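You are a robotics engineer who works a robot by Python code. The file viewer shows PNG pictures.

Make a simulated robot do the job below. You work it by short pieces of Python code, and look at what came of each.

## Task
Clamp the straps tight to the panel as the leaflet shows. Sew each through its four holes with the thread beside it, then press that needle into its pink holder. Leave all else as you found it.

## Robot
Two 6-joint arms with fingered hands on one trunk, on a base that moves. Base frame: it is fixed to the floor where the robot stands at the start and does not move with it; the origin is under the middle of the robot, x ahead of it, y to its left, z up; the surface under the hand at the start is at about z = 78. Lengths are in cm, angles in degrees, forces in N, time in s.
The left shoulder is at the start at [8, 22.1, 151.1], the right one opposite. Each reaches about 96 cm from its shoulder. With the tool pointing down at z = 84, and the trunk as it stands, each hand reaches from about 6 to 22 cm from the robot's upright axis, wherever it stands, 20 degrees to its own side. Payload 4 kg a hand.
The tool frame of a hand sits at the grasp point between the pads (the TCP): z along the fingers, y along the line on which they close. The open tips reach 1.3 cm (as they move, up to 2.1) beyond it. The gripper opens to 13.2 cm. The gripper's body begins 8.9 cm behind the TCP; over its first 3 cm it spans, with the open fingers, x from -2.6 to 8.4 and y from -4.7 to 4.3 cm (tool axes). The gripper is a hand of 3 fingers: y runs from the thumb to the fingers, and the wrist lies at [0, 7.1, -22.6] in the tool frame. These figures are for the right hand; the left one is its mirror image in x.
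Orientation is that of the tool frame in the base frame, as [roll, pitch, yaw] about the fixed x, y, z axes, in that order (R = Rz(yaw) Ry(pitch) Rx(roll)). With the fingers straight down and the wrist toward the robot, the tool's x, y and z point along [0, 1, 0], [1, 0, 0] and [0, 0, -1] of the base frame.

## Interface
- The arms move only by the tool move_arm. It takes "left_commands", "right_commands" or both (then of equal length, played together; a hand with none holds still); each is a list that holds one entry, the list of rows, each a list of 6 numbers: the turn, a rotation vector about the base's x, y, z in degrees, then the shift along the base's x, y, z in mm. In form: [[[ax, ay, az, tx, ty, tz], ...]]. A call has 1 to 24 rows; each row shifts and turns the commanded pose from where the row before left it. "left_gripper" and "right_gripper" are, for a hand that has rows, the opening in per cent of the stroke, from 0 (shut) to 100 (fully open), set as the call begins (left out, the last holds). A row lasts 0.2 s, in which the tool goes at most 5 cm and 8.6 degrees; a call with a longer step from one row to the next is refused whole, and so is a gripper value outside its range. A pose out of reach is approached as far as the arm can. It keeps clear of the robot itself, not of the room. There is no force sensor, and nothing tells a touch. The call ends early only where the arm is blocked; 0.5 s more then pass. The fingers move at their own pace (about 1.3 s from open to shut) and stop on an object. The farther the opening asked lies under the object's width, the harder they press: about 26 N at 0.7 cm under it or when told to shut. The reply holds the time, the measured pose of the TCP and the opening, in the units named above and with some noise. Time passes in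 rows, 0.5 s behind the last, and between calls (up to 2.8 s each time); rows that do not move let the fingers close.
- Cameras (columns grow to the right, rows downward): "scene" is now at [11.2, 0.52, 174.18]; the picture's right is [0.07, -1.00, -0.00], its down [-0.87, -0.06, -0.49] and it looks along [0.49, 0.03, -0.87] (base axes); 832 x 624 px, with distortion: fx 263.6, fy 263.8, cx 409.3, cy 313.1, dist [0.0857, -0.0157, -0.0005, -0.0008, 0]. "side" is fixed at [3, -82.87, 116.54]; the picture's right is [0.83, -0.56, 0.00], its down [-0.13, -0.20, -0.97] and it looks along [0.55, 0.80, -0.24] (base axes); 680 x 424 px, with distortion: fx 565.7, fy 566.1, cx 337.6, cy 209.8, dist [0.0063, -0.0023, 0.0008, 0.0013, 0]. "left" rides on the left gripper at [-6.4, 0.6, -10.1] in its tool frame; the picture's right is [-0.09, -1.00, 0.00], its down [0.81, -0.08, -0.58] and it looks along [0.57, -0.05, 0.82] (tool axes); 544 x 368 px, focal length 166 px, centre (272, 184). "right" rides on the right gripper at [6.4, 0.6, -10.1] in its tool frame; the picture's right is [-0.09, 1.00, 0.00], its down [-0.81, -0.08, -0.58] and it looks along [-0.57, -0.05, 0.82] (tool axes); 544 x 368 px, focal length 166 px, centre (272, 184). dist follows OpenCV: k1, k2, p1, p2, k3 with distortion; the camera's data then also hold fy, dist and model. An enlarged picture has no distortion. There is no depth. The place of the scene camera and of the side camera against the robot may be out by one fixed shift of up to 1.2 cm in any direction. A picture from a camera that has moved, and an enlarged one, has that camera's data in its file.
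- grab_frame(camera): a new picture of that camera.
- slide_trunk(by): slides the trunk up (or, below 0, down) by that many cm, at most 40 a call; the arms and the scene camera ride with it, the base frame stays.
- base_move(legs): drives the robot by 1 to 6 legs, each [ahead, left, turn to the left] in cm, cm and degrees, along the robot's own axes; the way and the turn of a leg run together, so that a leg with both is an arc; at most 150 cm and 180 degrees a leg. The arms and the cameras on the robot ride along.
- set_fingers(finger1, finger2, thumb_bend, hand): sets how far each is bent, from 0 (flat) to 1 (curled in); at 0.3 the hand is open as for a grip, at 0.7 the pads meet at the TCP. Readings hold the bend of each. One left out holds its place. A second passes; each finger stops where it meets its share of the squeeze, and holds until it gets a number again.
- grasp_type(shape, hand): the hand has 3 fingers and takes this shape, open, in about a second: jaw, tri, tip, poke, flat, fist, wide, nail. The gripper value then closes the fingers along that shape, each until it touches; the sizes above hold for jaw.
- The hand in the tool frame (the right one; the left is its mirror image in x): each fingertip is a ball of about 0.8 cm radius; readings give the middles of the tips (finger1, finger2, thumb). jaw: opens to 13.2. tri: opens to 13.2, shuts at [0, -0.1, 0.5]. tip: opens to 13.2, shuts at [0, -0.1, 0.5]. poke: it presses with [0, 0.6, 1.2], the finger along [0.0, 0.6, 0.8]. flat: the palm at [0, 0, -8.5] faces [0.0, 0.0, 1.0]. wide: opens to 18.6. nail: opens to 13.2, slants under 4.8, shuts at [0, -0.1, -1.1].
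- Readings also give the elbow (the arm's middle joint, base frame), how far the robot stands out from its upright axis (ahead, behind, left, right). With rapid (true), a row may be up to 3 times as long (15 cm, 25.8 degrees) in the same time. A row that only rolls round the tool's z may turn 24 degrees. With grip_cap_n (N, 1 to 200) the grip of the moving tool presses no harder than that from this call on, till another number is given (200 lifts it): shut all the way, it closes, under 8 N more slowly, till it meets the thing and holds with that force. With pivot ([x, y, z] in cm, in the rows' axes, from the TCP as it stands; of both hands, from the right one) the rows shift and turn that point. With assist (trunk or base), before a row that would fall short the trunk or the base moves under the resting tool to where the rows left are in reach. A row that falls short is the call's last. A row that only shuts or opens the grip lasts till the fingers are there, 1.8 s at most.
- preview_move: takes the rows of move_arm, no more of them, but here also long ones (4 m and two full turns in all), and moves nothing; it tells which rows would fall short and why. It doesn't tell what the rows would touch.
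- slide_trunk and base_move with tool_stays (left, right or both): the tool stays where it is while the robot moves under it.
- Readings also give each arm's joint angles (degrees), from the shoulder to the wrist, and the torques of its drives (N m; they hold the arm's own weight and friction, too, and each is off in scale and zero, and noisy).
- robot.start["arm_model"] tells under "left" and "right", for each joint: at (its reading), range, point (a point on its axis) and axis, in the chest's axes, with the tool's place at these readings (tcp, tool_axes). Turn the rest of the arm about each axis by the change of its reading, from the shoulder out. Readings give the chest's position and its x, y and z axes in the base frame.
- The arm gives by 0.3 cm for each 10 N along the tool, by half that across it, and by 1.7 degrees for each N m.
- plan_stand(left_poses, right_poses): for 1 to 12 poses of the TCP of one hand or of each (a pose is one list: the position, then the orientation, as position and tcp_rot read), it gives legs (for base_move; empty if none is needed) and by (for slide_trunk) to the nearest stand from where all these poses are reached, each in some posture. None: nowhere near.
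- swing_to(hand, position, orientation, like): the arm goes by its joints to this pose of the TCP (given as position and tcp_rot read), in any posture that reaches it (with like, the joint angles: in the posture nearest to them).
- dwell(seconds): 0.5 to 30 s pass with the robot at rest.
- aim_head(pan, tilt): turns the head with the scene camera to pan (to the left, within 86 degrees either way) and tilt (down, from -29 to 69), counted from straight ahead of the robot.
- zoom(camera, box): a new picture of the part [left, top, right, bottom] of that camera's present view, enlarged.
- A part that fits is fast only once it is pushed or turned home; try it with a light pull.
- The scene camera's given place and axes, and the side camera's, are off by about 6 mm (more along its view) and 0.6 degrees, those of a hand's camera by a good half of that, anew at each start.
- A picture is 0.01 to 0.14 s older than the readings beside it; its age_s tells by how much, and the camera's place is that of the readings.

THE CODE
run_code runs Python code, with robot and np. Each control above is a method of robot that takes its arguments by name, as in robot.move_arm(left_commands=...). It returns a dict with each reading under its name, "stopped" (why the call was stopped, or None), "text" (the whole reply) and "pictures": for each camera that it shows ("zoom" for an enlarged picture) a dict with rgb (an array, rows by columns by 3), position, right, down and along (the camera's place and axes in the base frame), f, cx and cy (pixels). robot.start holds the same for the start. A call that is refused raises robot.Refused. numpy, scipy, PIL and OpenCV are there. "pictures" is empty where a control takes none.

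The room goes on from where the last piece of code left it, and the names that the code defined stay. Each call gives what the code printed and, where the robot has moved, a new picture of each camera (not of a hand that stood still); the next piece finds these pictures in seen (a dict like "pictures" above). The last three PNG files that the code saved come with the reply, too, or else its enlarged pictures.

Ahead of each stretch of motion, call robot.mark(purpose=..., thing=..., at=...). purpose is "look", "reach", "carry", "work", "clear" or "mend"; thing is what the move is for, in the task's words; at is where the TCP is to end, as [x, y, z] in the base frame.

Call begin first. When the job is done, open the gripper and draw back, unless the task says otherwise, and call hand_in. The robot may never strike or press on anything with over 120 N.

Request:
begin()

```text
The code runs in /workdir/runs/start0.
t: 0.0
left_position: [72.77, 22.18, 98.1]
left_tcp_rot: [151.4, 0.0, 89.9]
left_finger_gap: 13.16
left_shape: jaw
left_bend: [0.3, 0.3, 0.3]
left_fingertips: [[-1.23, 7.45, 0.39], [1.14, 7.39, 0.52], [0.02, -7.6, 0.43]]
left_joint angles: [0.0, 36.6, 0.0, 56.9, 0.0, -104.6, -0.1]
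left_joint torques: [4.29, 18.72, 0.83, 8.2, -0.18, -0.02, -0.1]
left_elbow: [33.15, 22.0, 123.38]
right_position: [66.18, -16.34, 97.83]
right_tcp_rot: [-179.9, -0.1, 90.1]
right_finger_gap: 13.2
right_shape: jaw
right_bend: [0.3, 0.3, 0.3]
right_fingertips: [[1.27, 7.37, 0.48], [-1.22, 7.42, 0.47], [0.01, -7.54, 0.36]]
right_joint angles: [-5.0, 54.9, 0.0, 21.2, 3.6, -115.8, 5.4]
right_joint torques: [0.29, 24.61, 0.49, 6.51, 0.01, -0.65, -0.05]
right_elbow: [40.74, -19.02, 132.66]
trunk travel left (down, up): [-76.4, 7.6]
robot x, y, heading: [0.15, -0.29, -0.2]
stands out: [80.7, 29.0, 29.3, 29.8]
chest position: [0.62, 0.02, 151.2]
chest axes: [[1.0, 0.0, -0.0039], [0.0, 1.0, -0.0002], [0.0039, 0.0002, 1.0]]
head pan, tilt: [3.7, 60.1]
at 0 s; pictures: scene, right, left, side
```

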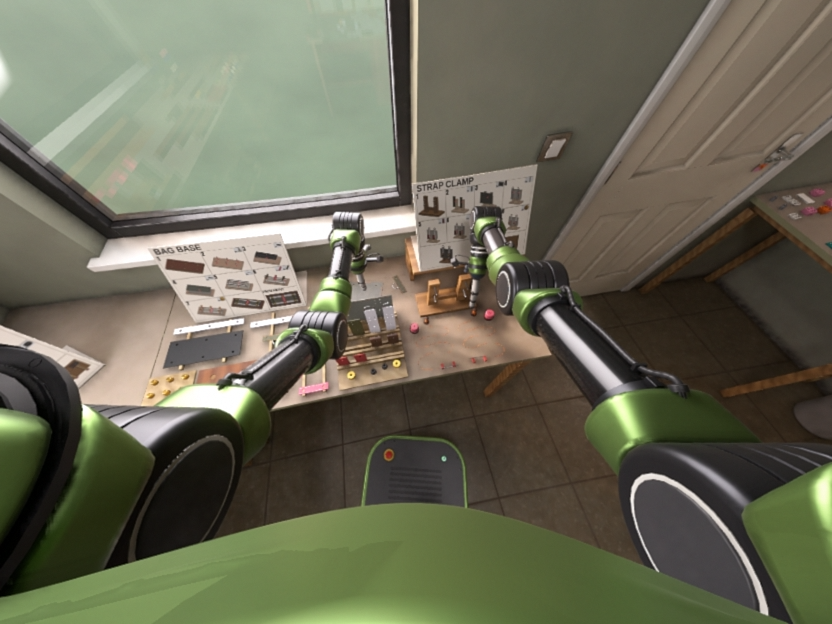

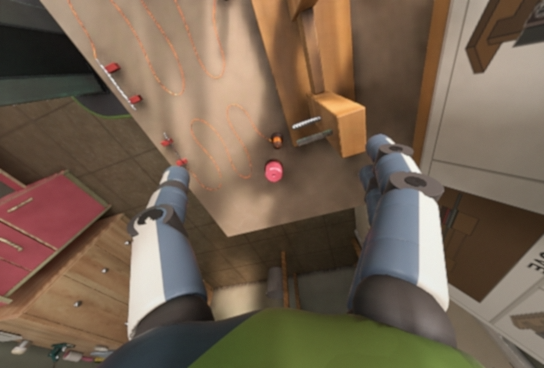

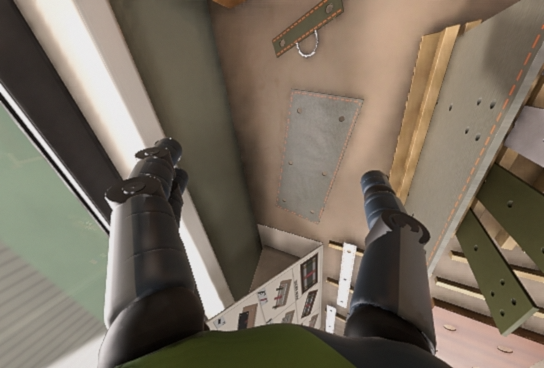

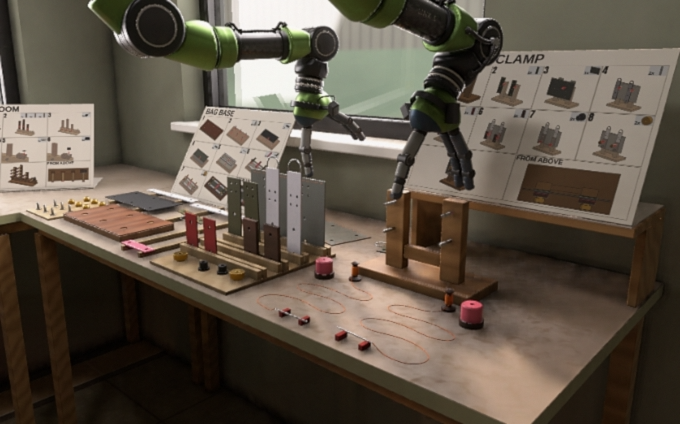

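```python
import os, json
from PIL import Image
print(robot.start.keys())
print(robot.start['arm_model'])
def save(p,name):
    Image.fromarray(np.asarray(p['rgb']).astype(np.uint8)).save(name)
def Z(cam,box,name=None):
    r=robot.zoom(camera=cam,box=box)
    p=r['pictures']['zoom']
    if name: save(p,name)
    return p
p=Z('side',[420,40,680,230],'a.png')
print({k:(v if k!='rgb' else v.shape) for k,v in p.items()})
p=Z('scene',[405,160,545,275],'b.png')
p=Z('side',[140,150,360,310],'c.png')
```

```text
dict_keys(['stopped', 'text', 't', 'left_position', 'left_tcp_rot', 'left_finger_gap', 'left_shape', 'left_bend', 'left_fingertips', 'left_joint angles', 'left_joint torques', 'left_elbow', 'right_position', 'right_tcp_rot', 'right_finger_gap', 'right_shape', 'right_bend', 'right_fingertips', 'right_joint angles', 'right_joint torques', 'right_elbow', 'trunk travel left (down, up)', 'robot x, y, heading', 'stands out', 'chest position', 'chest axes', 'head pan, tilt', 'pictures', 'arm_model'])
{'left': {'at': [-0.01, 36.6, 0.0, 56.85, -0.02, -104.65, -0.07], 'range': [[-107.0, 107.0], [-66.0, 124.0], [0.0, 0.0], [2.0, 147.0], [-164.0, 164.0], [-115.0, 115.0], [-172.0, 172.0]], 'point': [[7.37, 22.06, 10.41], [7.41, 22.06, 0.05], [14.16, 22.06, -8.96], [32.93, 22.06, -27.7], [44.09, 22.06, -30.78], [67.3, 22.05, -29.29], [65.97, 22.06, -36.16]], 'axis': [[-0.0039, -0.0002, 1.0], [-0.0001, -1.0, -0.0002], [0.0, 0.0, 0.0], [-0.0001, -1.0, -0.0002], [-0.9979, 0.0002, -0.0641], [-0.0001, -1.0, -0.0006], [0.1903, -0.0006, 0.9817]], 'slides': [False, False, False, False, False, False, False], 'tcp': [72.07, 22.06, -52.45], 'tool_axes': [[0.0013, 1.0, 0.0004], [0.8744, -0.0014, 0.4853], [0.4853, -0.0003, -0.8744]]}, 'right': {'at': [-5.02, 54.86, 0.0, 21.19, 3.57, -115.77, 5.41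], 'range': [[-107.0, 107.0], [-66.0, 124.0], [0.0, 0.0], [2.0, 147.0], [-164.0, 164.0], [-115.0, 115.0], [-172.0, 172.0]], 'point': [[7.37, -22.11, 10.4], [7.41, -22.11, 0.04], [16.6, -21.3, -6.4], [40.21, -19.23, -18.31], [49.9, -18.38, -24.6], [72.41, -16.4, -30.11], [67.94, -16.4, -35.5]], 'axis': [[0.0039, 0.0002, -1.0], [0.0876, -0.9962, 0.0002], [0.0, 0.0, 0.0], [0.0876, -0.9962, 0.0002], [0.9677, 0.085, -0.2373], [0.0727, -0.9955, -0.0602], [-0.6381, 0.0, -0.7699]], 'slides': [False, False, False, False, False, False, False], 'tcp': [65.47, -16.4, -52.72], 'tool_axes': [[0.0, 1.0, 0.0], [1.0, 0.0, 0.0061], [0.0061, 0.0, -1.0]]}}
{'position': array([  3.  , -82.87, 116.54]), 'right': array([ 0.8264, -0.5631,  0.    ]), 'down': array([-0.1341, -0.1969, -0.9712]), 'along': array([ 0.5468,  0.8026, -0.2382]), 'f': 1261.9, 'cx': -87.3, 'cy': 378.2, 'age_s': 0.079, 'rgb': (423, 680, 3)}
at 0 s; pictures: a.png, b.png, c.png
```

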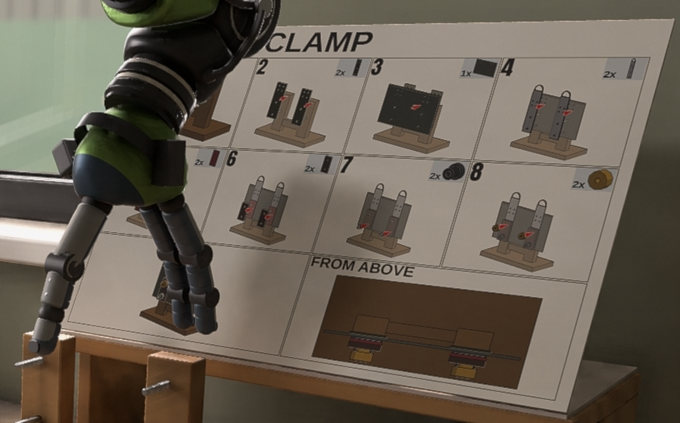

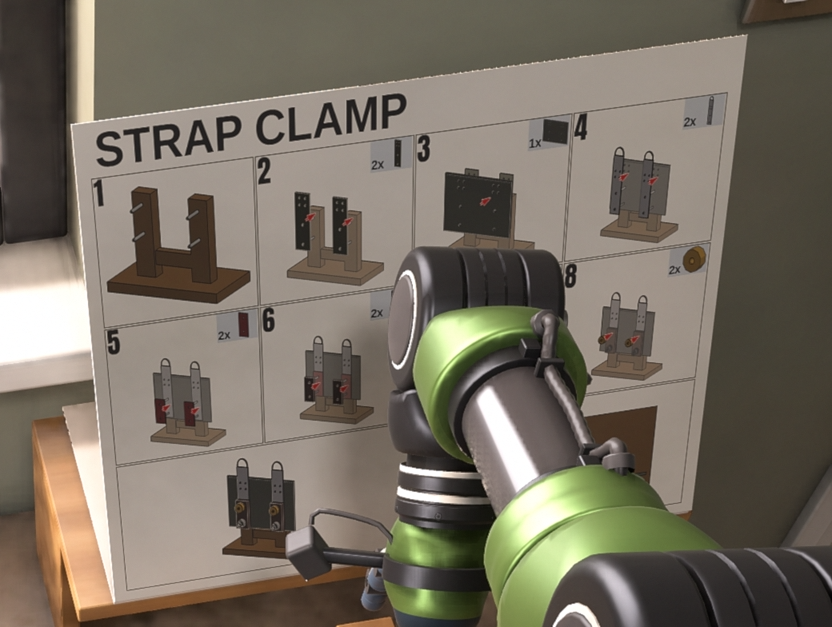

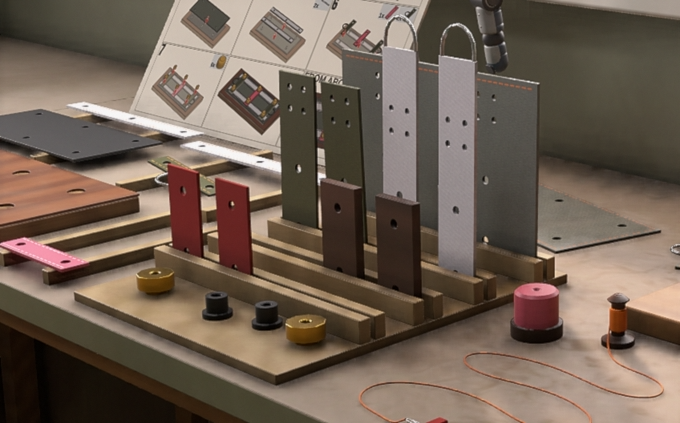

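```python
p=Z('scene',[412,180,482,232],'a.png')
p=Z('scene',[412,215,482,272],'b.png')
p=Z('scene',[470,172,540,228],'c.png')
```

```text
at 0 s; pictures: a.png, b.png, c.png
```

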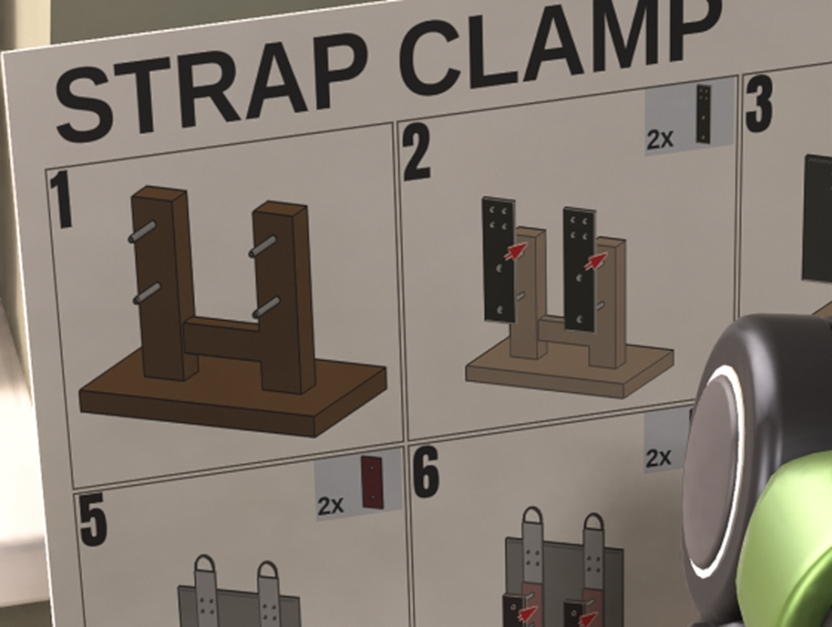

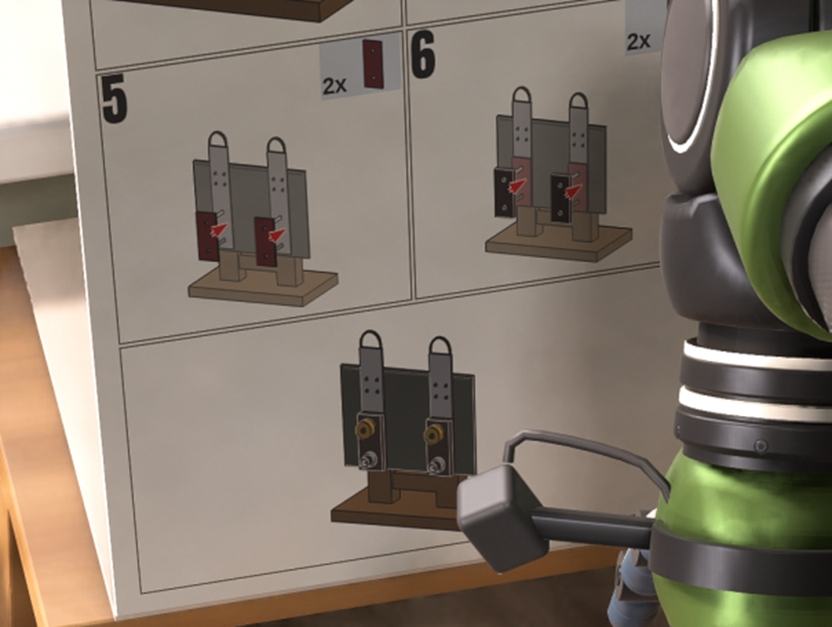

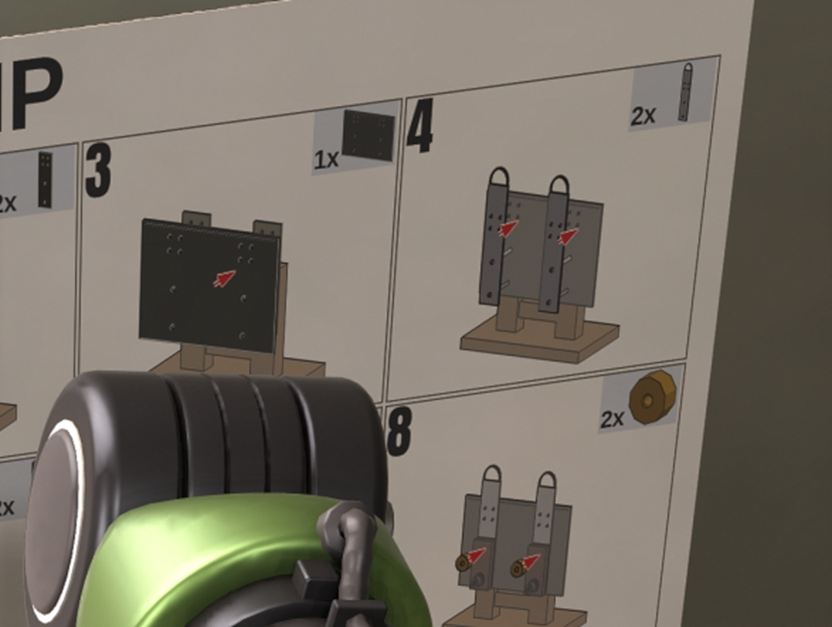

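```python
p=Z('side',[485,60,600,112],'a.png')
p=Z('side',[470,108,585,160],'b.png')
p=Z('side',[505,152,630,222],'c.png')
```

```text
at 0 s; pictures: a.png, b.png, c.png
```

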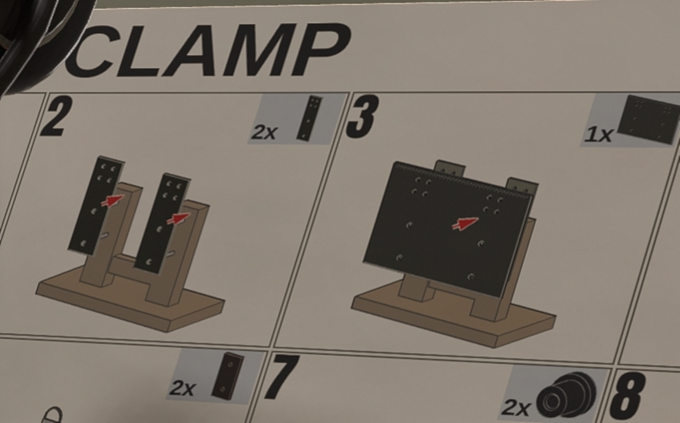

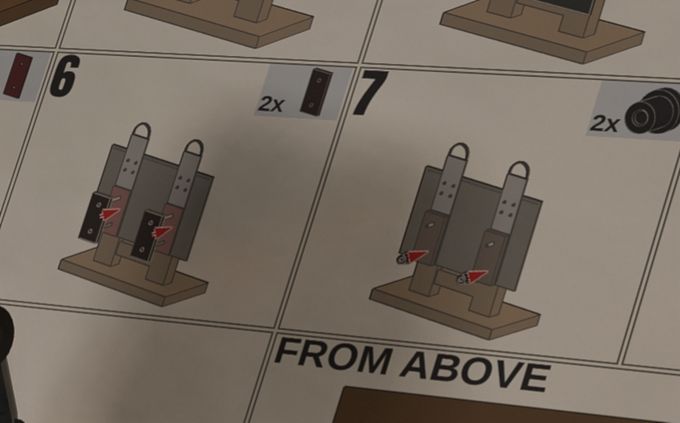

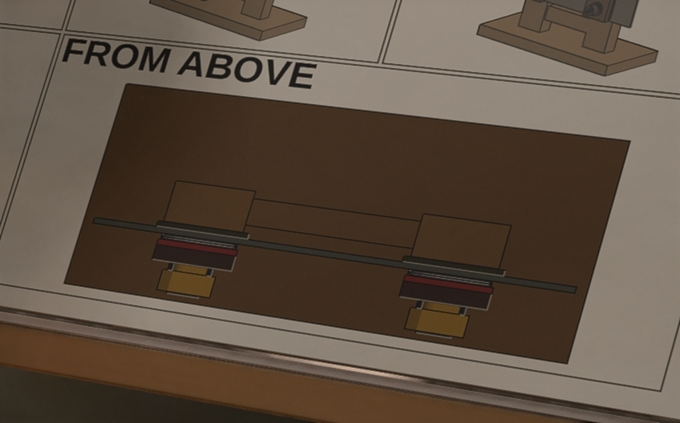

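```python
p=Z('side',[560,60,675,165],'a.png')
p=Z('side',[340,180,510,340],'b.png')
p=Z('side',[245,255,495,380],'c.png')
```

```text
at 0 s; pictures: a.png, b.png, c.png
```

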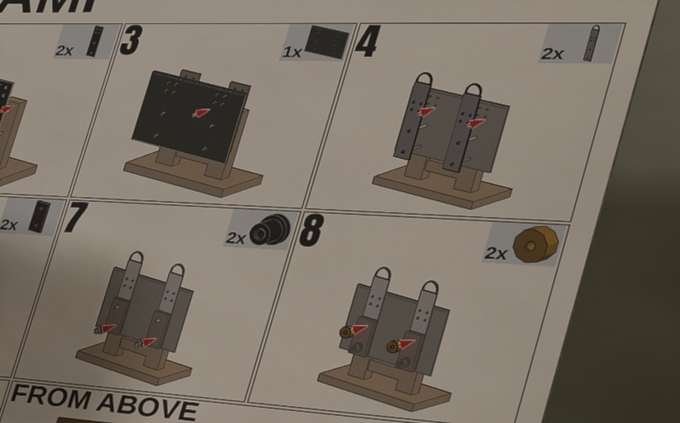

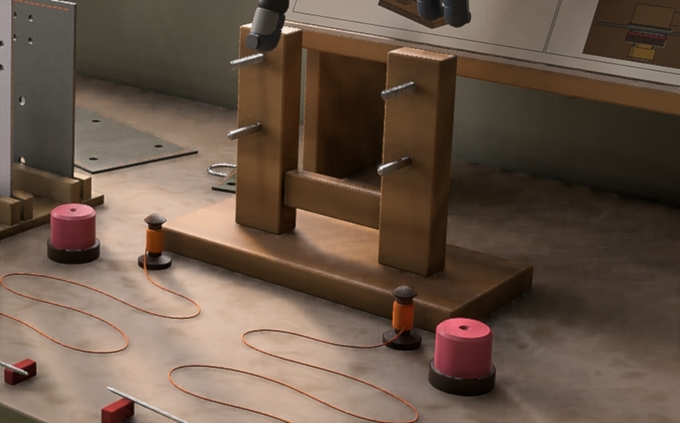

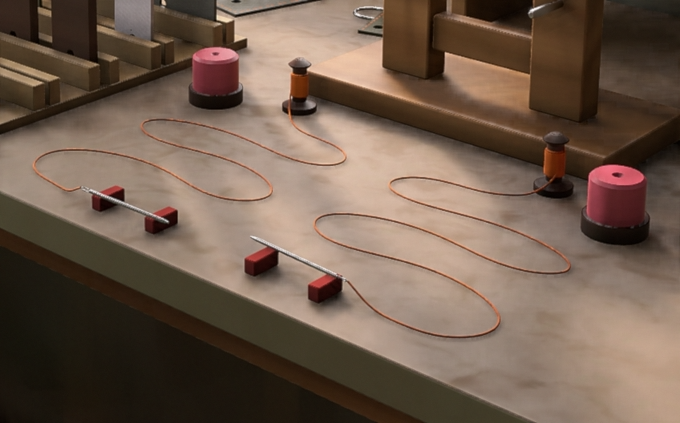

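```python
p=Z('scene',[325,285,425,395],'a.png')
p=Z('scene',[405,265,505,340],'b.png')
p=Z('scene',[405,305,515,385],'c.png')
```

```text
at 0 s; pictures: a.png, b.png, c.png
```

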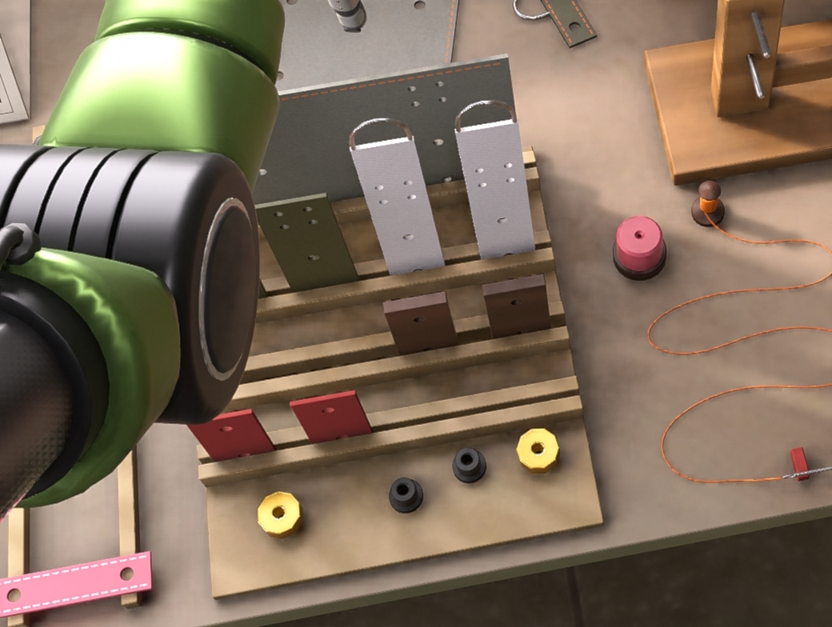

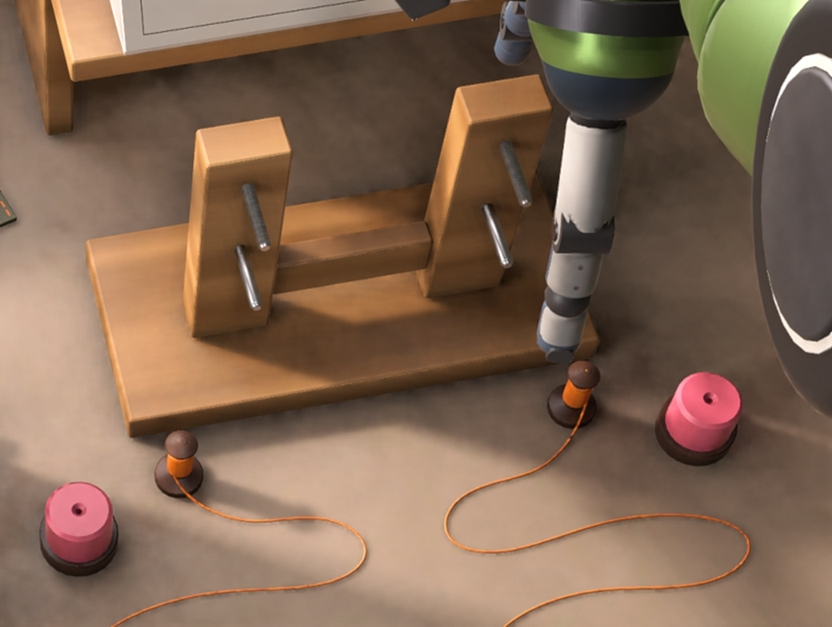

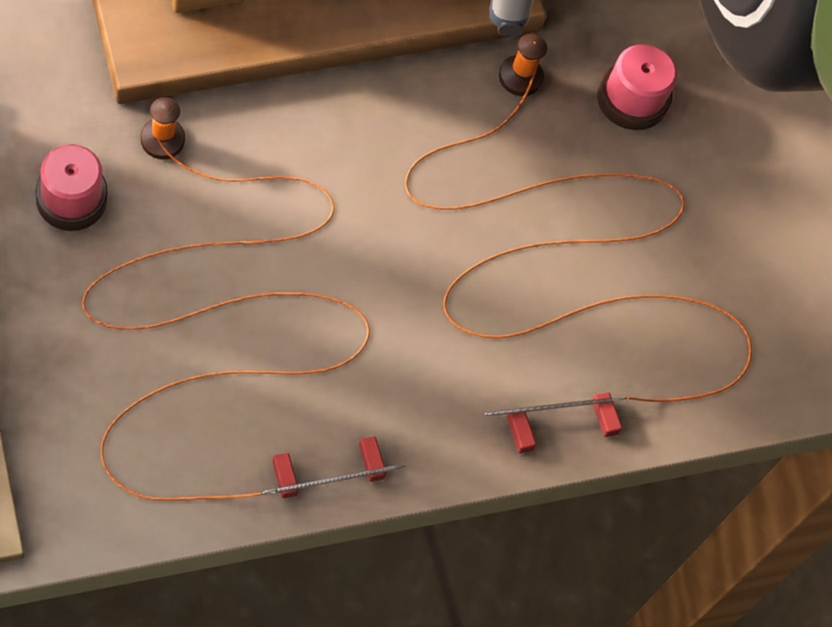

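```python
import cv2, pickle
from PIL import ImageDraw
from scipy.spatial.transform import Rotation as Rot
from scipy.optimize import least_squares
np.set_printoptions(precision=3,suppress=True,linewidth=150)
PICS={}
def Z(cam,box,name=None):
    r=robot.zoom(camera=cam,box=[float(b) for b in box])
    p=dict(r['pictures']['zoom']); p['cam']=cam; p['box']=box
    if name:
        save(p,name+'.png'); PICS[name]=p
    return p
def Rc(p): return np.array([p['right'],p['down'],p['along']],float).T
def ray(p,uv):
    u,v=uv
    fy=p.get('fy',p['f'])
    x=np.array([(u-p['cx'])/p['f'],(v-p['cy'])/fy])
    if p.get('dist') is not None:
        x=cv2.undistortPoints(np.array([[[u,v]]],float),np.array([[p['f'],0,p['cx']],[0,fy,p['cy']],[0,0,1]]),np.array(p['dist'],float))[0,0]
    d=Rc(p)@np.array([x[0],x[1],1.0]); return np.array(p['position'],float),d/np.linalg.norm(d)
def proj(p,X):
    X=np.atleast_2d(np.array(X,float))
    c=(X-np.array(p['position']))@np.linalg.inv(Rc(p)).T
    x=c[:,:2]/c[:,2:]
    if p.get('dist') is not None:
        k1,k2,p1,p2,k3=p['dist']; r2=(x**2).sum(1); s=1+k1*r2+k2*r2**2+k3*r2**3
        x=np.stack([x[:,0]*s+2*p1*x[:,0]*x[:,1]+p2*(r2+2*x[:,0]**2),x[:,1]*s+p1*(r2+2*x[:,1]**2)+2*p2*x[:,0]*x[:,1]],1)
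    o=np.stack([x[:,0]*p['f']+p['cx'],x[:,1]*p.get('fy',p['f'])+p['cy']],1)
    return o[0] if len(o)==1 else o
def onz(p,uv,z):
    o,d=ray(p,uv); return o+d*(z-o[2])/d[2]
def onplane(p,uv,P0,n):
    o,d=ray(p,uv); n=np.array(n,float); return o+d*((np.array(P0)-o)@n)/(d@n)
def tri(*obs):
    A=np.zeros((3,3));b=np.zeros(3);rs=[ray(p,uv) for p,uv in obs]
    for o,d in rs:
        M=np.eye(3)-np.outer(d,d);A+=M;b+=M@o
    X=np.linalg.solve(A,b)
    return X,np.array([np.linalg.norm((np.eye(3)-np.outer(d,d))@(X-o)) for o,d in rs])
for k,p in robot.start['pictures'].items(): print(k,{a:(b if a!='rgb' else b.shape) for a,b in p.items()})
p=Z('side',[365,185,478,256],'s1')
p=Z('scene',[410,268,490,328],'h1')
print({a:(b if a!='rgb' else b.shape) for a,b in p.items()})
p=Z('right',[255,75,385,195],'r1')
print({a:(b if a!='rgb' else b.shape) for a,b in p.items()})
```

```text
scene {'position': array([ 11.2 ,   0.52, 174.18]), 'right': array([ 0.065, -0.998, -0.   ]), 'down': array([-0.867, -0.057, -0.495]), 'along': array([ 0.494,  0.032, -0.869]), 'f': 263.6, 'cx': 409.3, 'cy': 313.1, 'fy': 263.8, 'dist': array([ 0.086, -0.016, -0.001, -0.001,  0.   ]), 'model': 'radial', 'age_s': 0.019, 'rgb': (624, 832, 3)}
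right {'position': array([ 66.9 , -10.06, 107.86]), 'right': array([ 0.996, -0.095, -0.002]), 'down': array([-0.076, -0.814,  0.576]), 'along': array([-0.056, -0.573, -0.818]), 'f': 166.1, 'cx': 272.0, 'cy': 184.0, 'age_s': 0.043, 'rgb': (368, 544, 3)}
left {'position': array([ 68.59,  15.57, 107.19]), 'right': array([-0.875, -0.093, -0.475]), 'down': array([-0.342,  0.814,  0.469]), 'along': array([ 0.343,  0.573, -0.744]), 'f': 166.1, 'cx': 272.0, 'cy': 184.0, 'age_s': 0.044, 'rgb': (368, 544, 3)}
side {'position': array([  3.  , -82.87, 116.54]), 'right': array([ 0.826, -0.563,  0.   ]), 'down': array([-0.134, -0.197, -0.971]), 'along': array([ 0.547,  0.803, -0.238]), 'f': 565.7, 'cx': 337.6, 'cy': 209.8, 'fy': 566.1, 'dist': array([ 0.006, -0.002,  0.001,  0.001,  0.   ]), 'model': 'radial', 'age_s': 0.079, 'rgb': (424, 680, 3)}
{'position': array([ 11.2 ,   0.52, 174.18]), 'right': array([ 0.065, -0.998, -0.   ]), 'down': array([-0.867, -0.057, -0.495]), 'along': array([ 0.494,  0.032, -0.869]), 'f': 2759.1, 'cx': -7.1, 'cy': 470.8, 'age_s': 0.019, 'rgb': (627, 832, 3), 'cam': 'scene', 'box': [410, 268, 490, 328]}
{'position': array([ 66.9 , -10.06, 107.86]), 'right': array([ 0.996, -0.095, -0.002]), 'down': array([-0.076, -0.814,  0.576]), 'along': array([-0.056, -0.573, -0.818]), 'f': 509.3, 'cx': 124.8, 'cy': 334.3, 'age_s': 0.043, 'rgb': (368, 544, 3), 'cam': 'right', 'box': [255, 75, 385, 195]}
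at 0 s; pictures: s1.png, h1.png, r1.png
```

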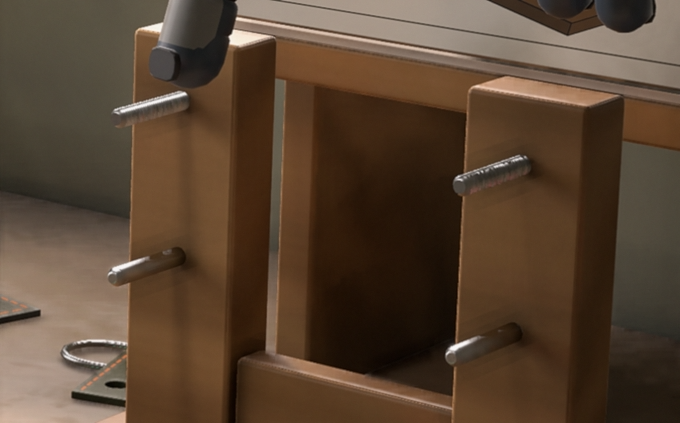

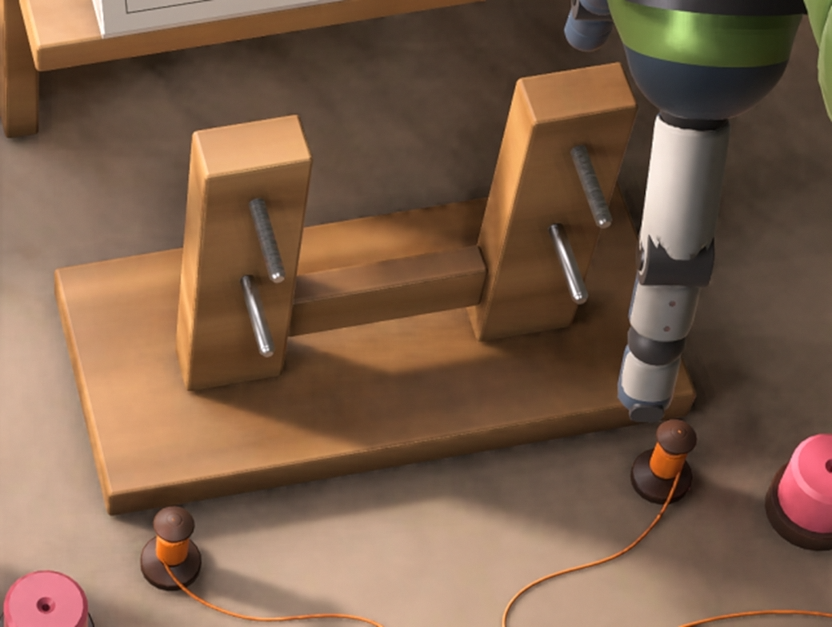

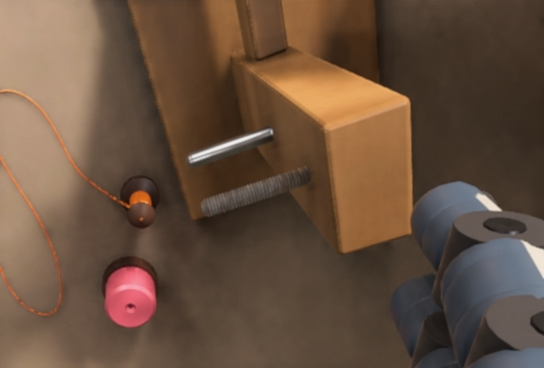

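```python
s1,h1,r1=PICS['s1'],PICS['h1'],PICS['r1']
pts={'LUt':[(s1,(118,118)),(h1,(278,278))],'LLt':[(s1,(114,277)),(h1,(266,352))],
'RUt':[(s1,(460,186)),(h1,(605,223)),(r1,(207,207))],'RLt':[(s1,(452,356)),(h1,(581,299)),(r1,(191,160))],
'LUr':[(s1,(184,100)),(h1,(258,204))],'LLr':[(s1,(179,256)),(h1,(249,281))],
'RUr':[(s1,(524,164)),(h1,(578,151)),(r1,(305,175))],'RLr':[(s1,(514,332)),(h1,(557,230)),(r1,(270,134))],
'Rfl':[(s1,(468,88)),(h1,(533,124)),(r1,(328,126))],'Rfr':[(s1,(588,108)),(h1,(636,105)),(r1,(341,252))],
'Rbr':[(s1,(624,96)),(h1,(620,63))],'Rbl':[(s1,(507,76)),(h1,(517,79)),(r1,(409,98))],
'Lfl':[(s1,(135,30)),(h1,(205,179))],'Lfr':[(s1,(240,46)),(h1,(310,159))],'Lbr':[(s1,(276,38)),(h1,(298,115))]}
for k,o in pts.items():
    print(k,*tri(*o[:2]), *(tri(*o) if len(o)>2 else ''))
p=Z('side',[215,155,335,265],'s2')
p=Z('side',[165,205,280,290],'s3')
p=Z('scene',[338,292,402,345],'h2')
```

```text
LUt [65.575 -5.946 93.254] [0.04 0.04]
LLt [65.588 -5.935 88.294] [0.072 0.072]
RUt [ 68.596 -17.463  93.214] [0.144 0.144] [ 68.925 -16.903  92.821] [0.149 0.715 0.767]
RLt [ 68.569 -17.508  88.295] [0.169 0.169] [ 68.915 -16.914  87.903] [0.09  0.756 0.786]
LUr [68.741 -5.203 93.242] [0.011 0.011]
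LLr [68.69  -5.261 88.302] [0.05 0.05]
RUr [ 71.8   -16.676  93.19 ] [0.072 0.072] [ 71.989 -16.161  92.857] [0.245 0.616 0.787]
RLr [ 71.704 -16.763  88.252] [0.124 0.124] [ 71.977 -16.204  87.91 ] [0.143 0.686 0.776]
Rfl [ 71.429 -14.711  95.104] [0.089 0.089] [ 71.665 -14.208  94.829] [0.155 0.597 0.693]
Rfr [ 72.494 -18.389  95.094] [0.112 0.112] [ 72.727 -17.905  94.675] [0.253 0.642 0.795]
Rbr [ 74.391 -17.931  95.089] [0.077 0.077]
Rbl [ 73.445 -14.223  95.095] [0.055 0.055] [ 73.598 -13.746  94.84 ] [0.226 0.548 0.715]
Lfl [68.363 -3.203 95.131] [0.005 0.005]
Lfr [69.467 -6.873 95.136] [0.009 0.009]
Lbr [71.357 -6.416 95.1  ] [0.026 0.026]
at 0 s; pictures: s2.png, s3.png, h2.png
```

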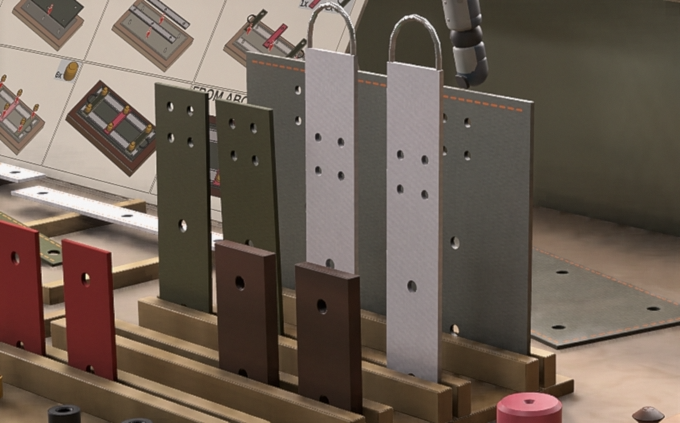

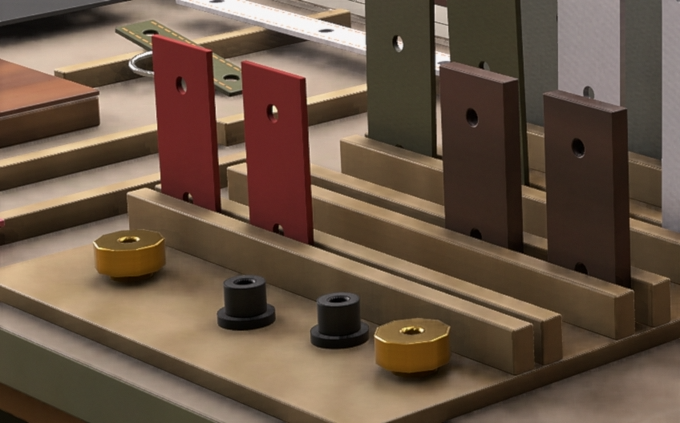

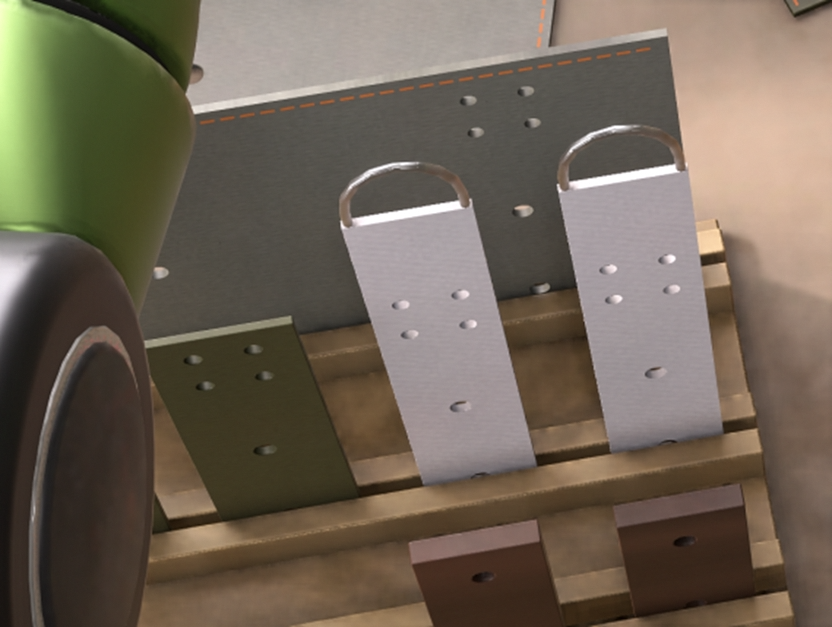

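```python
def Rt(r,h): return Rot.from_euler('xyz',r[h+'_tcp_rot'],degrees=True).as_matrix()
st=robot.start
def mark(p,X,name,rad=None,col=(0,255,0)):
    im=Image.fromarray(np.asarray(p['rgb']).astype(np.uint8)); d=ImageDraw.Draw(im)
    for x in np.atleast_2d(X):
        u,v=proj(p,x)
        d.line([u-4,v,u+4,v],fill=col); d.line([u,v-4,u,v+4],fill=col)
        if rad:
            r_=rad*p['f']/((x-p['position'])@p['along']); d.ellipse([u-r_,v-r_,u+r_,v+r_],outline=col)
    im.save(name+'.png')
tips={h:np.array(st[h+'_position'])+np.array(st[h+'_fingertips'])@Rt(st,h).T for h in('left','right')}
print(tips)
p=Z('side',[365,100,505,210]); PICS['s4']=p; mark(p,tips['right'],'a',0.8)
p=Z('side',[270,85,390,185]); PICS['s5']=p; mark(p,tips['left'],'b',0.8)
p=Z('right',[100,100,460,340]); PICS['r2']=p; mark(p,tips['right'],'c',0.8)
```

```text
{'left': array([[ 79.496,  20.938, 101.324],
       [ 79.509,  23.308, 101.181],
       [ 66.303,  22.211,  94.084]]), 'right': array([[ 73.547, -15.056,  97.339],
       [ 73.601, -17.546,  97.345],
       [ 58.639, -16.343,  97.483]])}
at 0 s; pictures: a.png, b.png, c.png
```

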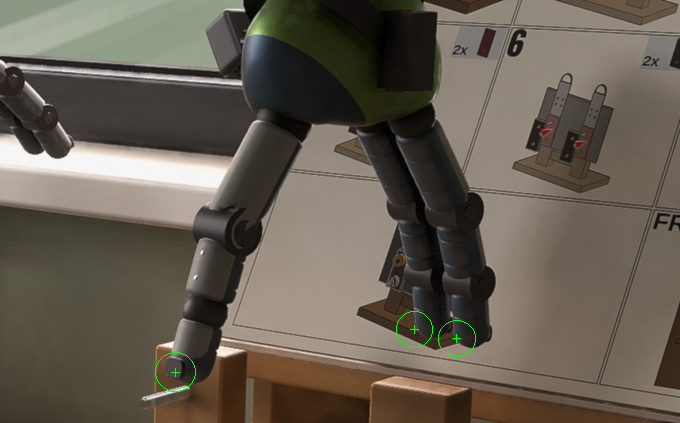

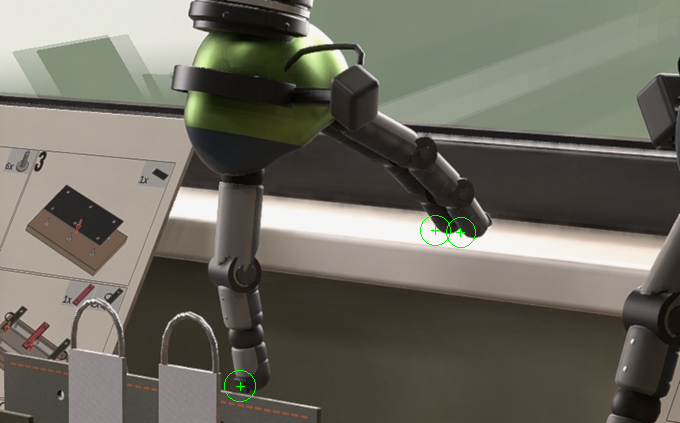

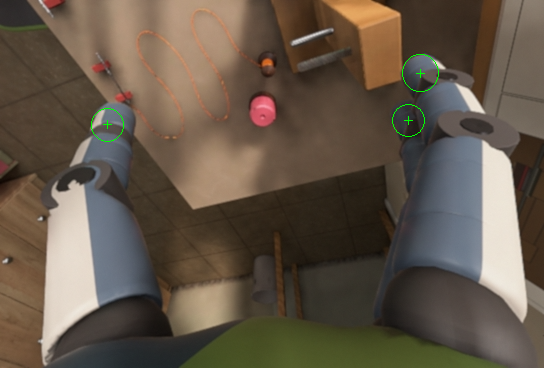

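```python
p=Z('side',[375,155,488,225]); PICS['s6']=p; mark(p,tips['right'],'a',0.8)
p=Z('right',[330,115,430,205]); PICS['r3']=p; mark(p,tips['right'],'b',0.8)
p=Z('left',[120,120,220,210]); PICS['l3']=p; mark(p,tips['left'],'c',0.8)
```

```text
at 0 s; pictures: a.png, b.png, c.png
```

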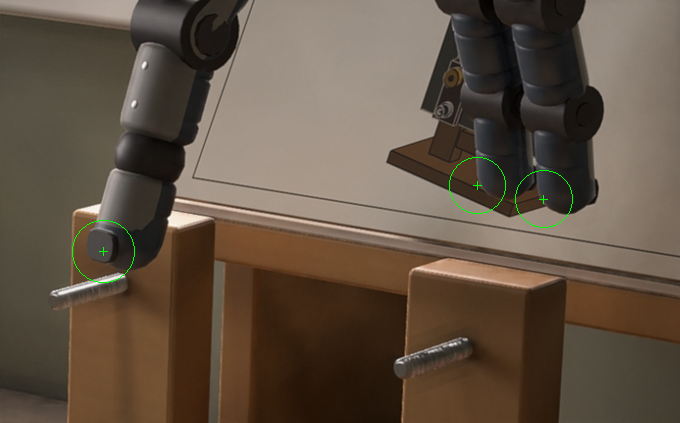

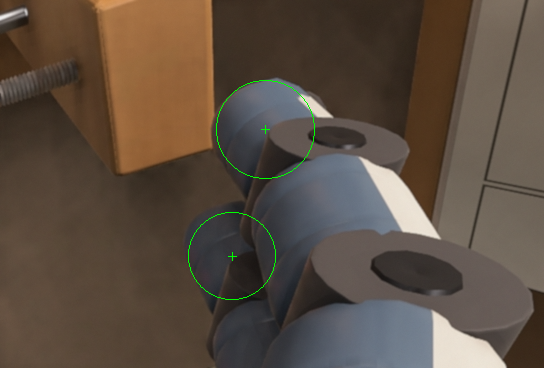

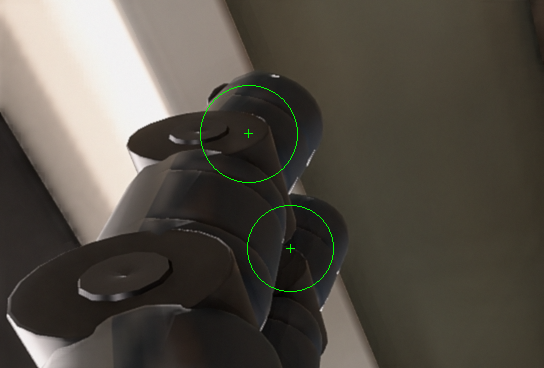

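```python
for i in range(4):
    r=robot.grab_frame(camera='right'); p=r['pictures']['right']
    print(p['position'],list(p['right']),list(p['along']),r.get('right_position'),r.get('t'))
print(r.keys()); print(r['text'])
r=robot.preview_move(right_commands=[[[0,0,0,0,0,50]]])
print(r.keys()); print(r['text'])
```

```text
[ 66.9  -10.06 107.86] [np.float64(0.9955), np.float64(-0.0949), np.float64(-0.0019)] [np.float64(-0.0562), np.float64(-0.5731), np.float64(-0.8175)] None None
[ 66.9  -10.06 107.86] [np.float64(0.9955), np.float64(-0.0949), np.float64(-0.0019)] [np.float64(-0.0562), np.float64(-0.5731), np.float64(-0.8175)] None None
[ 66.9  -10.06 107.86] [np.float64(0.9955), np.float64(-0.0949), np.float64(-0.0019)] [np.float64(-0.0562), np.float64(-0.5731), np.float64(-0.8175)] None None
[ 66.9  -10.06 107.86] [np.float64(0.9955), np.float64(-0.0949), np.float64(-0.0019)] [np.float64(-0.0562), np.float64(-0.5731), np.float64(-0.8175)] None None
dict_keys(['stopped', 'text', 'taken', 'pictures'])
taken
dict_keys(['stopped', 'text', 'right hand would fall short', 'right fingertips at the last pose, as now bent (base frame)', 'pictures'])
right hand would fall short: row 1 (row 1: joint 5 at its end (1 is at the shoulder); short by 4.8 cm and 0.0 degrees; the last pose is in reach with the trunk moved by 5.0 cm; with assist the robot looks for a place from which the rows are in reach)
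right fingertips at the last pose, as now bent (base frame): [[73.3, -15.2, 102.6], [73.3, -17.6, 102.6], [58.4, -16.4, 102.7]]
at 0 s; pictures: scene, side
```

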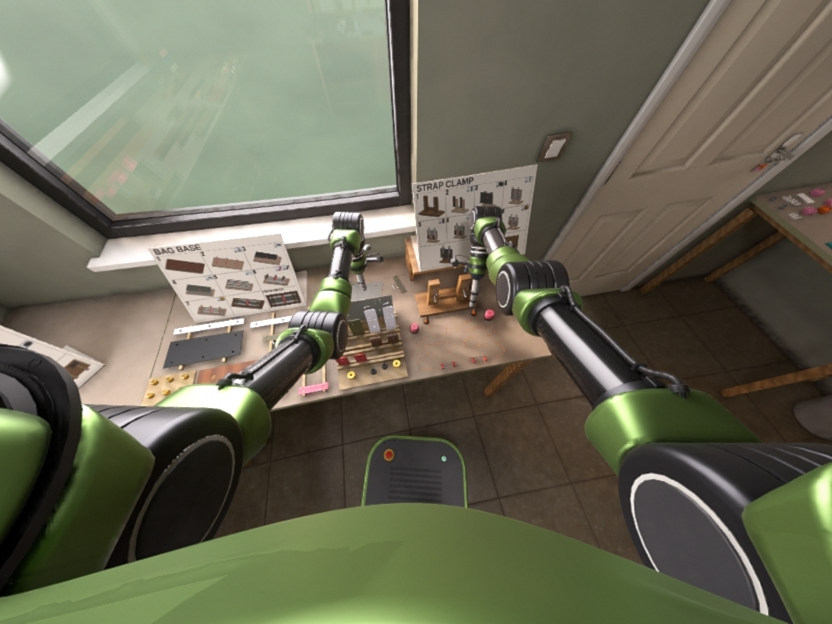

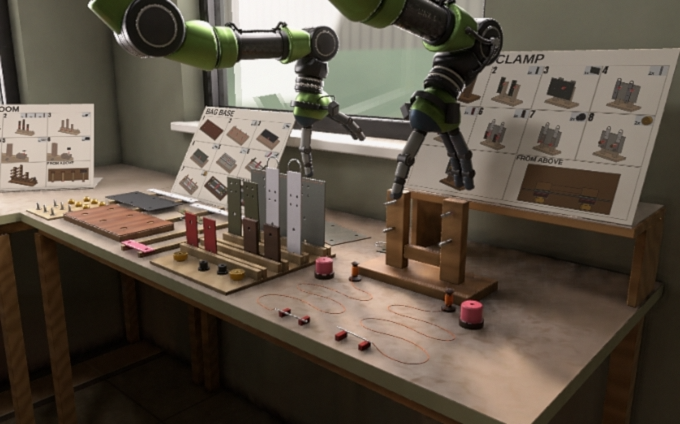

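```python
AM=robot.start['arm_model']
JI=[0,1,3,4,5,6]
def fk_chest(h,q):
    m=AM[h]; R=np.eye(3); t=np.zeros(3); pts=[]
    for i in range(7):
        a=np.array(m['axis'][i]); p0=np.array(m['point'][i])
        pts.append(R@p0+t)
        if np.linalg.norm(a)<0.5: continue
        Ri=Rot.from_rotvec(a/np.linalg.norm(a)*np.radians(q[i]-m['at'][i])).as_matrix()
        t=t+R@(p0-Ri@p0); R=R@Ri
    return R@np.array(m['tcp'])+t, R@np.array(m['tool_axes']).T, pts
def chest_of(r): return np.array(r['chest position']),np.array(r['chest axes']).T
def fk(h,q,ch):
    p,R,pts=fk_chest(h,q); return ch[0]+ch[1]@p, ch[1]@R,[ch[0]+ch[1]@x for x in pts]
def ik(h,P,R,ch,q0=None,bounded=True):
    m=AM[h]; q0=np.array(q0 if q0 is not None else m['at'],float)
    lo=np.array(m['range'])[JI,0]; hi=np.array(m['range'])[JI,1]
    def f(x):
        q=np.zeros(7); q[JI]=x; p,Rr,_=fk(h,q,ch)
        return np.r_[p-P,20*Rot.from_matrix(Rr@R.T).as_rotvec()]
    s=least_squares(f,np.clip(q0[JI],lo+.01,hi-.01),bounds=(lo,hi),max_nfev=60) if bounded else least_squares(f,q0[JI],max_nfev=60)
    q=np.zeros(7); q[JI]=s.x
    return q,np.linalg.norm(s.fun)
for h in('left','right'):
    p,R,pts=fk(h,st[h+'_joint angles'],chest_of(st)); print(p,st[h+'_position'],Rot.from_matrix(R).as_euler('xyz',degrees=True)); print(np.array(pts))
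s2,s3,h2=PICS['s2'],PICS['s3'],PICS['h2']
pts={'strapR_hUL':[(s2,(400,154)),(h2,(608,269))],'strapR_hUR':[(s2,(425,159)),(h2,(668,259))],'strapR_hLL':[(s2,(400,189)),(h2,(613,299))],'strapR_hLR':[(s2,(424.5,194)),(h2,(672,289))],
'strapR_pin':[(s2,(412,286)),(h2,(656,372))],'strapR_tl':[(s2,(388,63)),(h2,(558,193))],'strapR_tr':[(s2,(440,70)),(h2,(687,171))],'strapR_ringtop':[(s2,(414,17)),(h2,(620,129))],
'strapL_hUL':[(s2,(318,137)),(h2,(401,305))],'strapL_hUR':[(s2,(341,141)),(h2,(460,294))],'strapL_hLL':[(s2,(318,170)),(h2,(409,334))],'strapL_hLR':[(s2,(341,175)),(h2,(468,324))],
'strapL_pin':[(s2,(330,263)),(h2,(460,406))],'strapL_tl':[(s2,(306,48)),(h2,(342,228))],'strapL_tr':[(s2,(354,55)),(h2,(472,206))],
'gR_hUL':[(s2,(232,122)),(h2,(193,360))],'gR_hUR':[(s2,(253,126)),(h2,(253,349))],'gR_hLL':[(s2,(234,155)),(h2,(205,386))],'gR_hLR':[(s2,(255,159)),(h2,(264,376))],'gR_tr':[(s2,(269,108)),(h2,(293,323))],
'pan_tr':[(s2,(531,102)),(h2,(667,36))],'pan_hUR':[(s2,(467,122)),(h2,(526,91))],'pan_hLR':[(s2,(467,155)),(h2,(532,123))],'pan_pinU':[(s2,(455,242)),(h2,(523,211))],'pan_pinL':[(s2,(455,330)),(h2,(540,289))],
'brR_pin':[(s2,(322,306)),(h2,(684,541))],'brL_pin':[(s2,(240,283)),(h2,(483,577))],'brR_tl':[(s2,(296,265)),(h2,(617,527))],'brR_tr':[(s2,(349,279)),(h2,(744,504))],'brR_trb':[(s2,(361,275)),(h2,(741,485))]}
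for k,o in pts.items(): print(k,*tri(*o[:2]))
p=Z('scene',[335,345,410,392],'h3')
p=Z('side',[160,225,273,295],'s7')
p=Z('scene',[333,322,395,368],'h4')
```

```text
[72.527 22.068 98.503] [72.77, 22.18, 98.1] [151.093   0.014  89.903]
[[  8.031  22.082 161.577]
 [  8.03   22.08  151.217]
 [ 14.745  22.079 142.18 ]
 [ 33.442  22.079 123.367]
 [ 44.593  22.08  120.253]
 [ 67.807  22.075 121.673]
 [ 66.462  22.081 114.806]]
[ 65.916 -16.394  98.277] [66.18, -16.34, 97.83] [179.857  -0.026  89.982]
[[  8.031 -22.088 161.576]
 [  8.03  -22.09  151.216]
 [ 17.2   -21.284 144.746]
 [ 40.772 -19.224 132.76 ]
 [ 50.444 -18.378 126.44 ]
 [ 72.938 -16.407 120.862]
 [ 68.448 -16.403 115.488]]
strapR_hUL [56.173 11.527 93.024] [0.033 0.033]
strapR_hUR [56.622  9.778 93.029] [0.028 0.028]
strapR_hLL [56.136 11.513 91.214] [0.021 0.021]
strapR_hLR [56.569  9.764 91.243] [0.009 0.009]
strapR_pin [56.211 10.533 86.321] [0.017 0.017]
strapR_tl [56.125 12.59  97.524] [0.09 0.09]
strapR_tr [57.042  8.977 97.604] [0.087 0.087]
strapR_ringtop [ 56.707  10.726 100.094] [0.004 0.004]
strapL_hUL [54.591 17.496 93.042] [0.072 0.072]
strapL_hUR [55.051 15.798 93.072] [0.066 0.066]
strapL_hLL [54.545 17.489 91.279] [0.057 0.057]
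strapL_hLR [54.995 15.764 91.278] [0.052 0.052]
strapL_pin [54.622 16.535 86.414] [0.038 0.038]
strapL_tl [54.547 18.546 97.612] [0.107 0.107]
strapL_tr [55.462 14.958 97.663] [0.094 0.094]
gR_hUL [52.37  23.293 93.117] [0.107 0.107]
gR_hUR [52.816 21.598 93.138] [0.089 0.089]
gR_hLL [52.435 23.303 91.288] [0.09 0.09]
gR_hLR [52.862 21.594 91.324] [0.087 0.087]
gR_tr [53.149 20.276 94.294] [0.093 0.093]
pan_tr [63.26  10.314 95.102] [0.09 0.09]
pan_hUR [62.014 14.634 93.477] [0.066 0.066]
pan_hLR [61.979 14.62  91.686] [0.066 0.066]
pan_pinU [61.612 15.353 86.785] [0.048 0.048]
pan_pinL [61.46  15.244 81.86 ] [0.056 0.056]
brR_pin [50.31   9.067 86.588] [0.034 0.034]
brL_pin [48.74  15.048 86.608] [0.005 0.005]
brR_tl [49.89  10.952 88.304] [0.015 0.015]
brR_tr [50.865  7.211 88.307] [0.045 0.045]
brR_trb [51.53   7.335 88.351] [0.013 0.013]
at 0 s; pictures: h3.png, s7.png, h4.png
```

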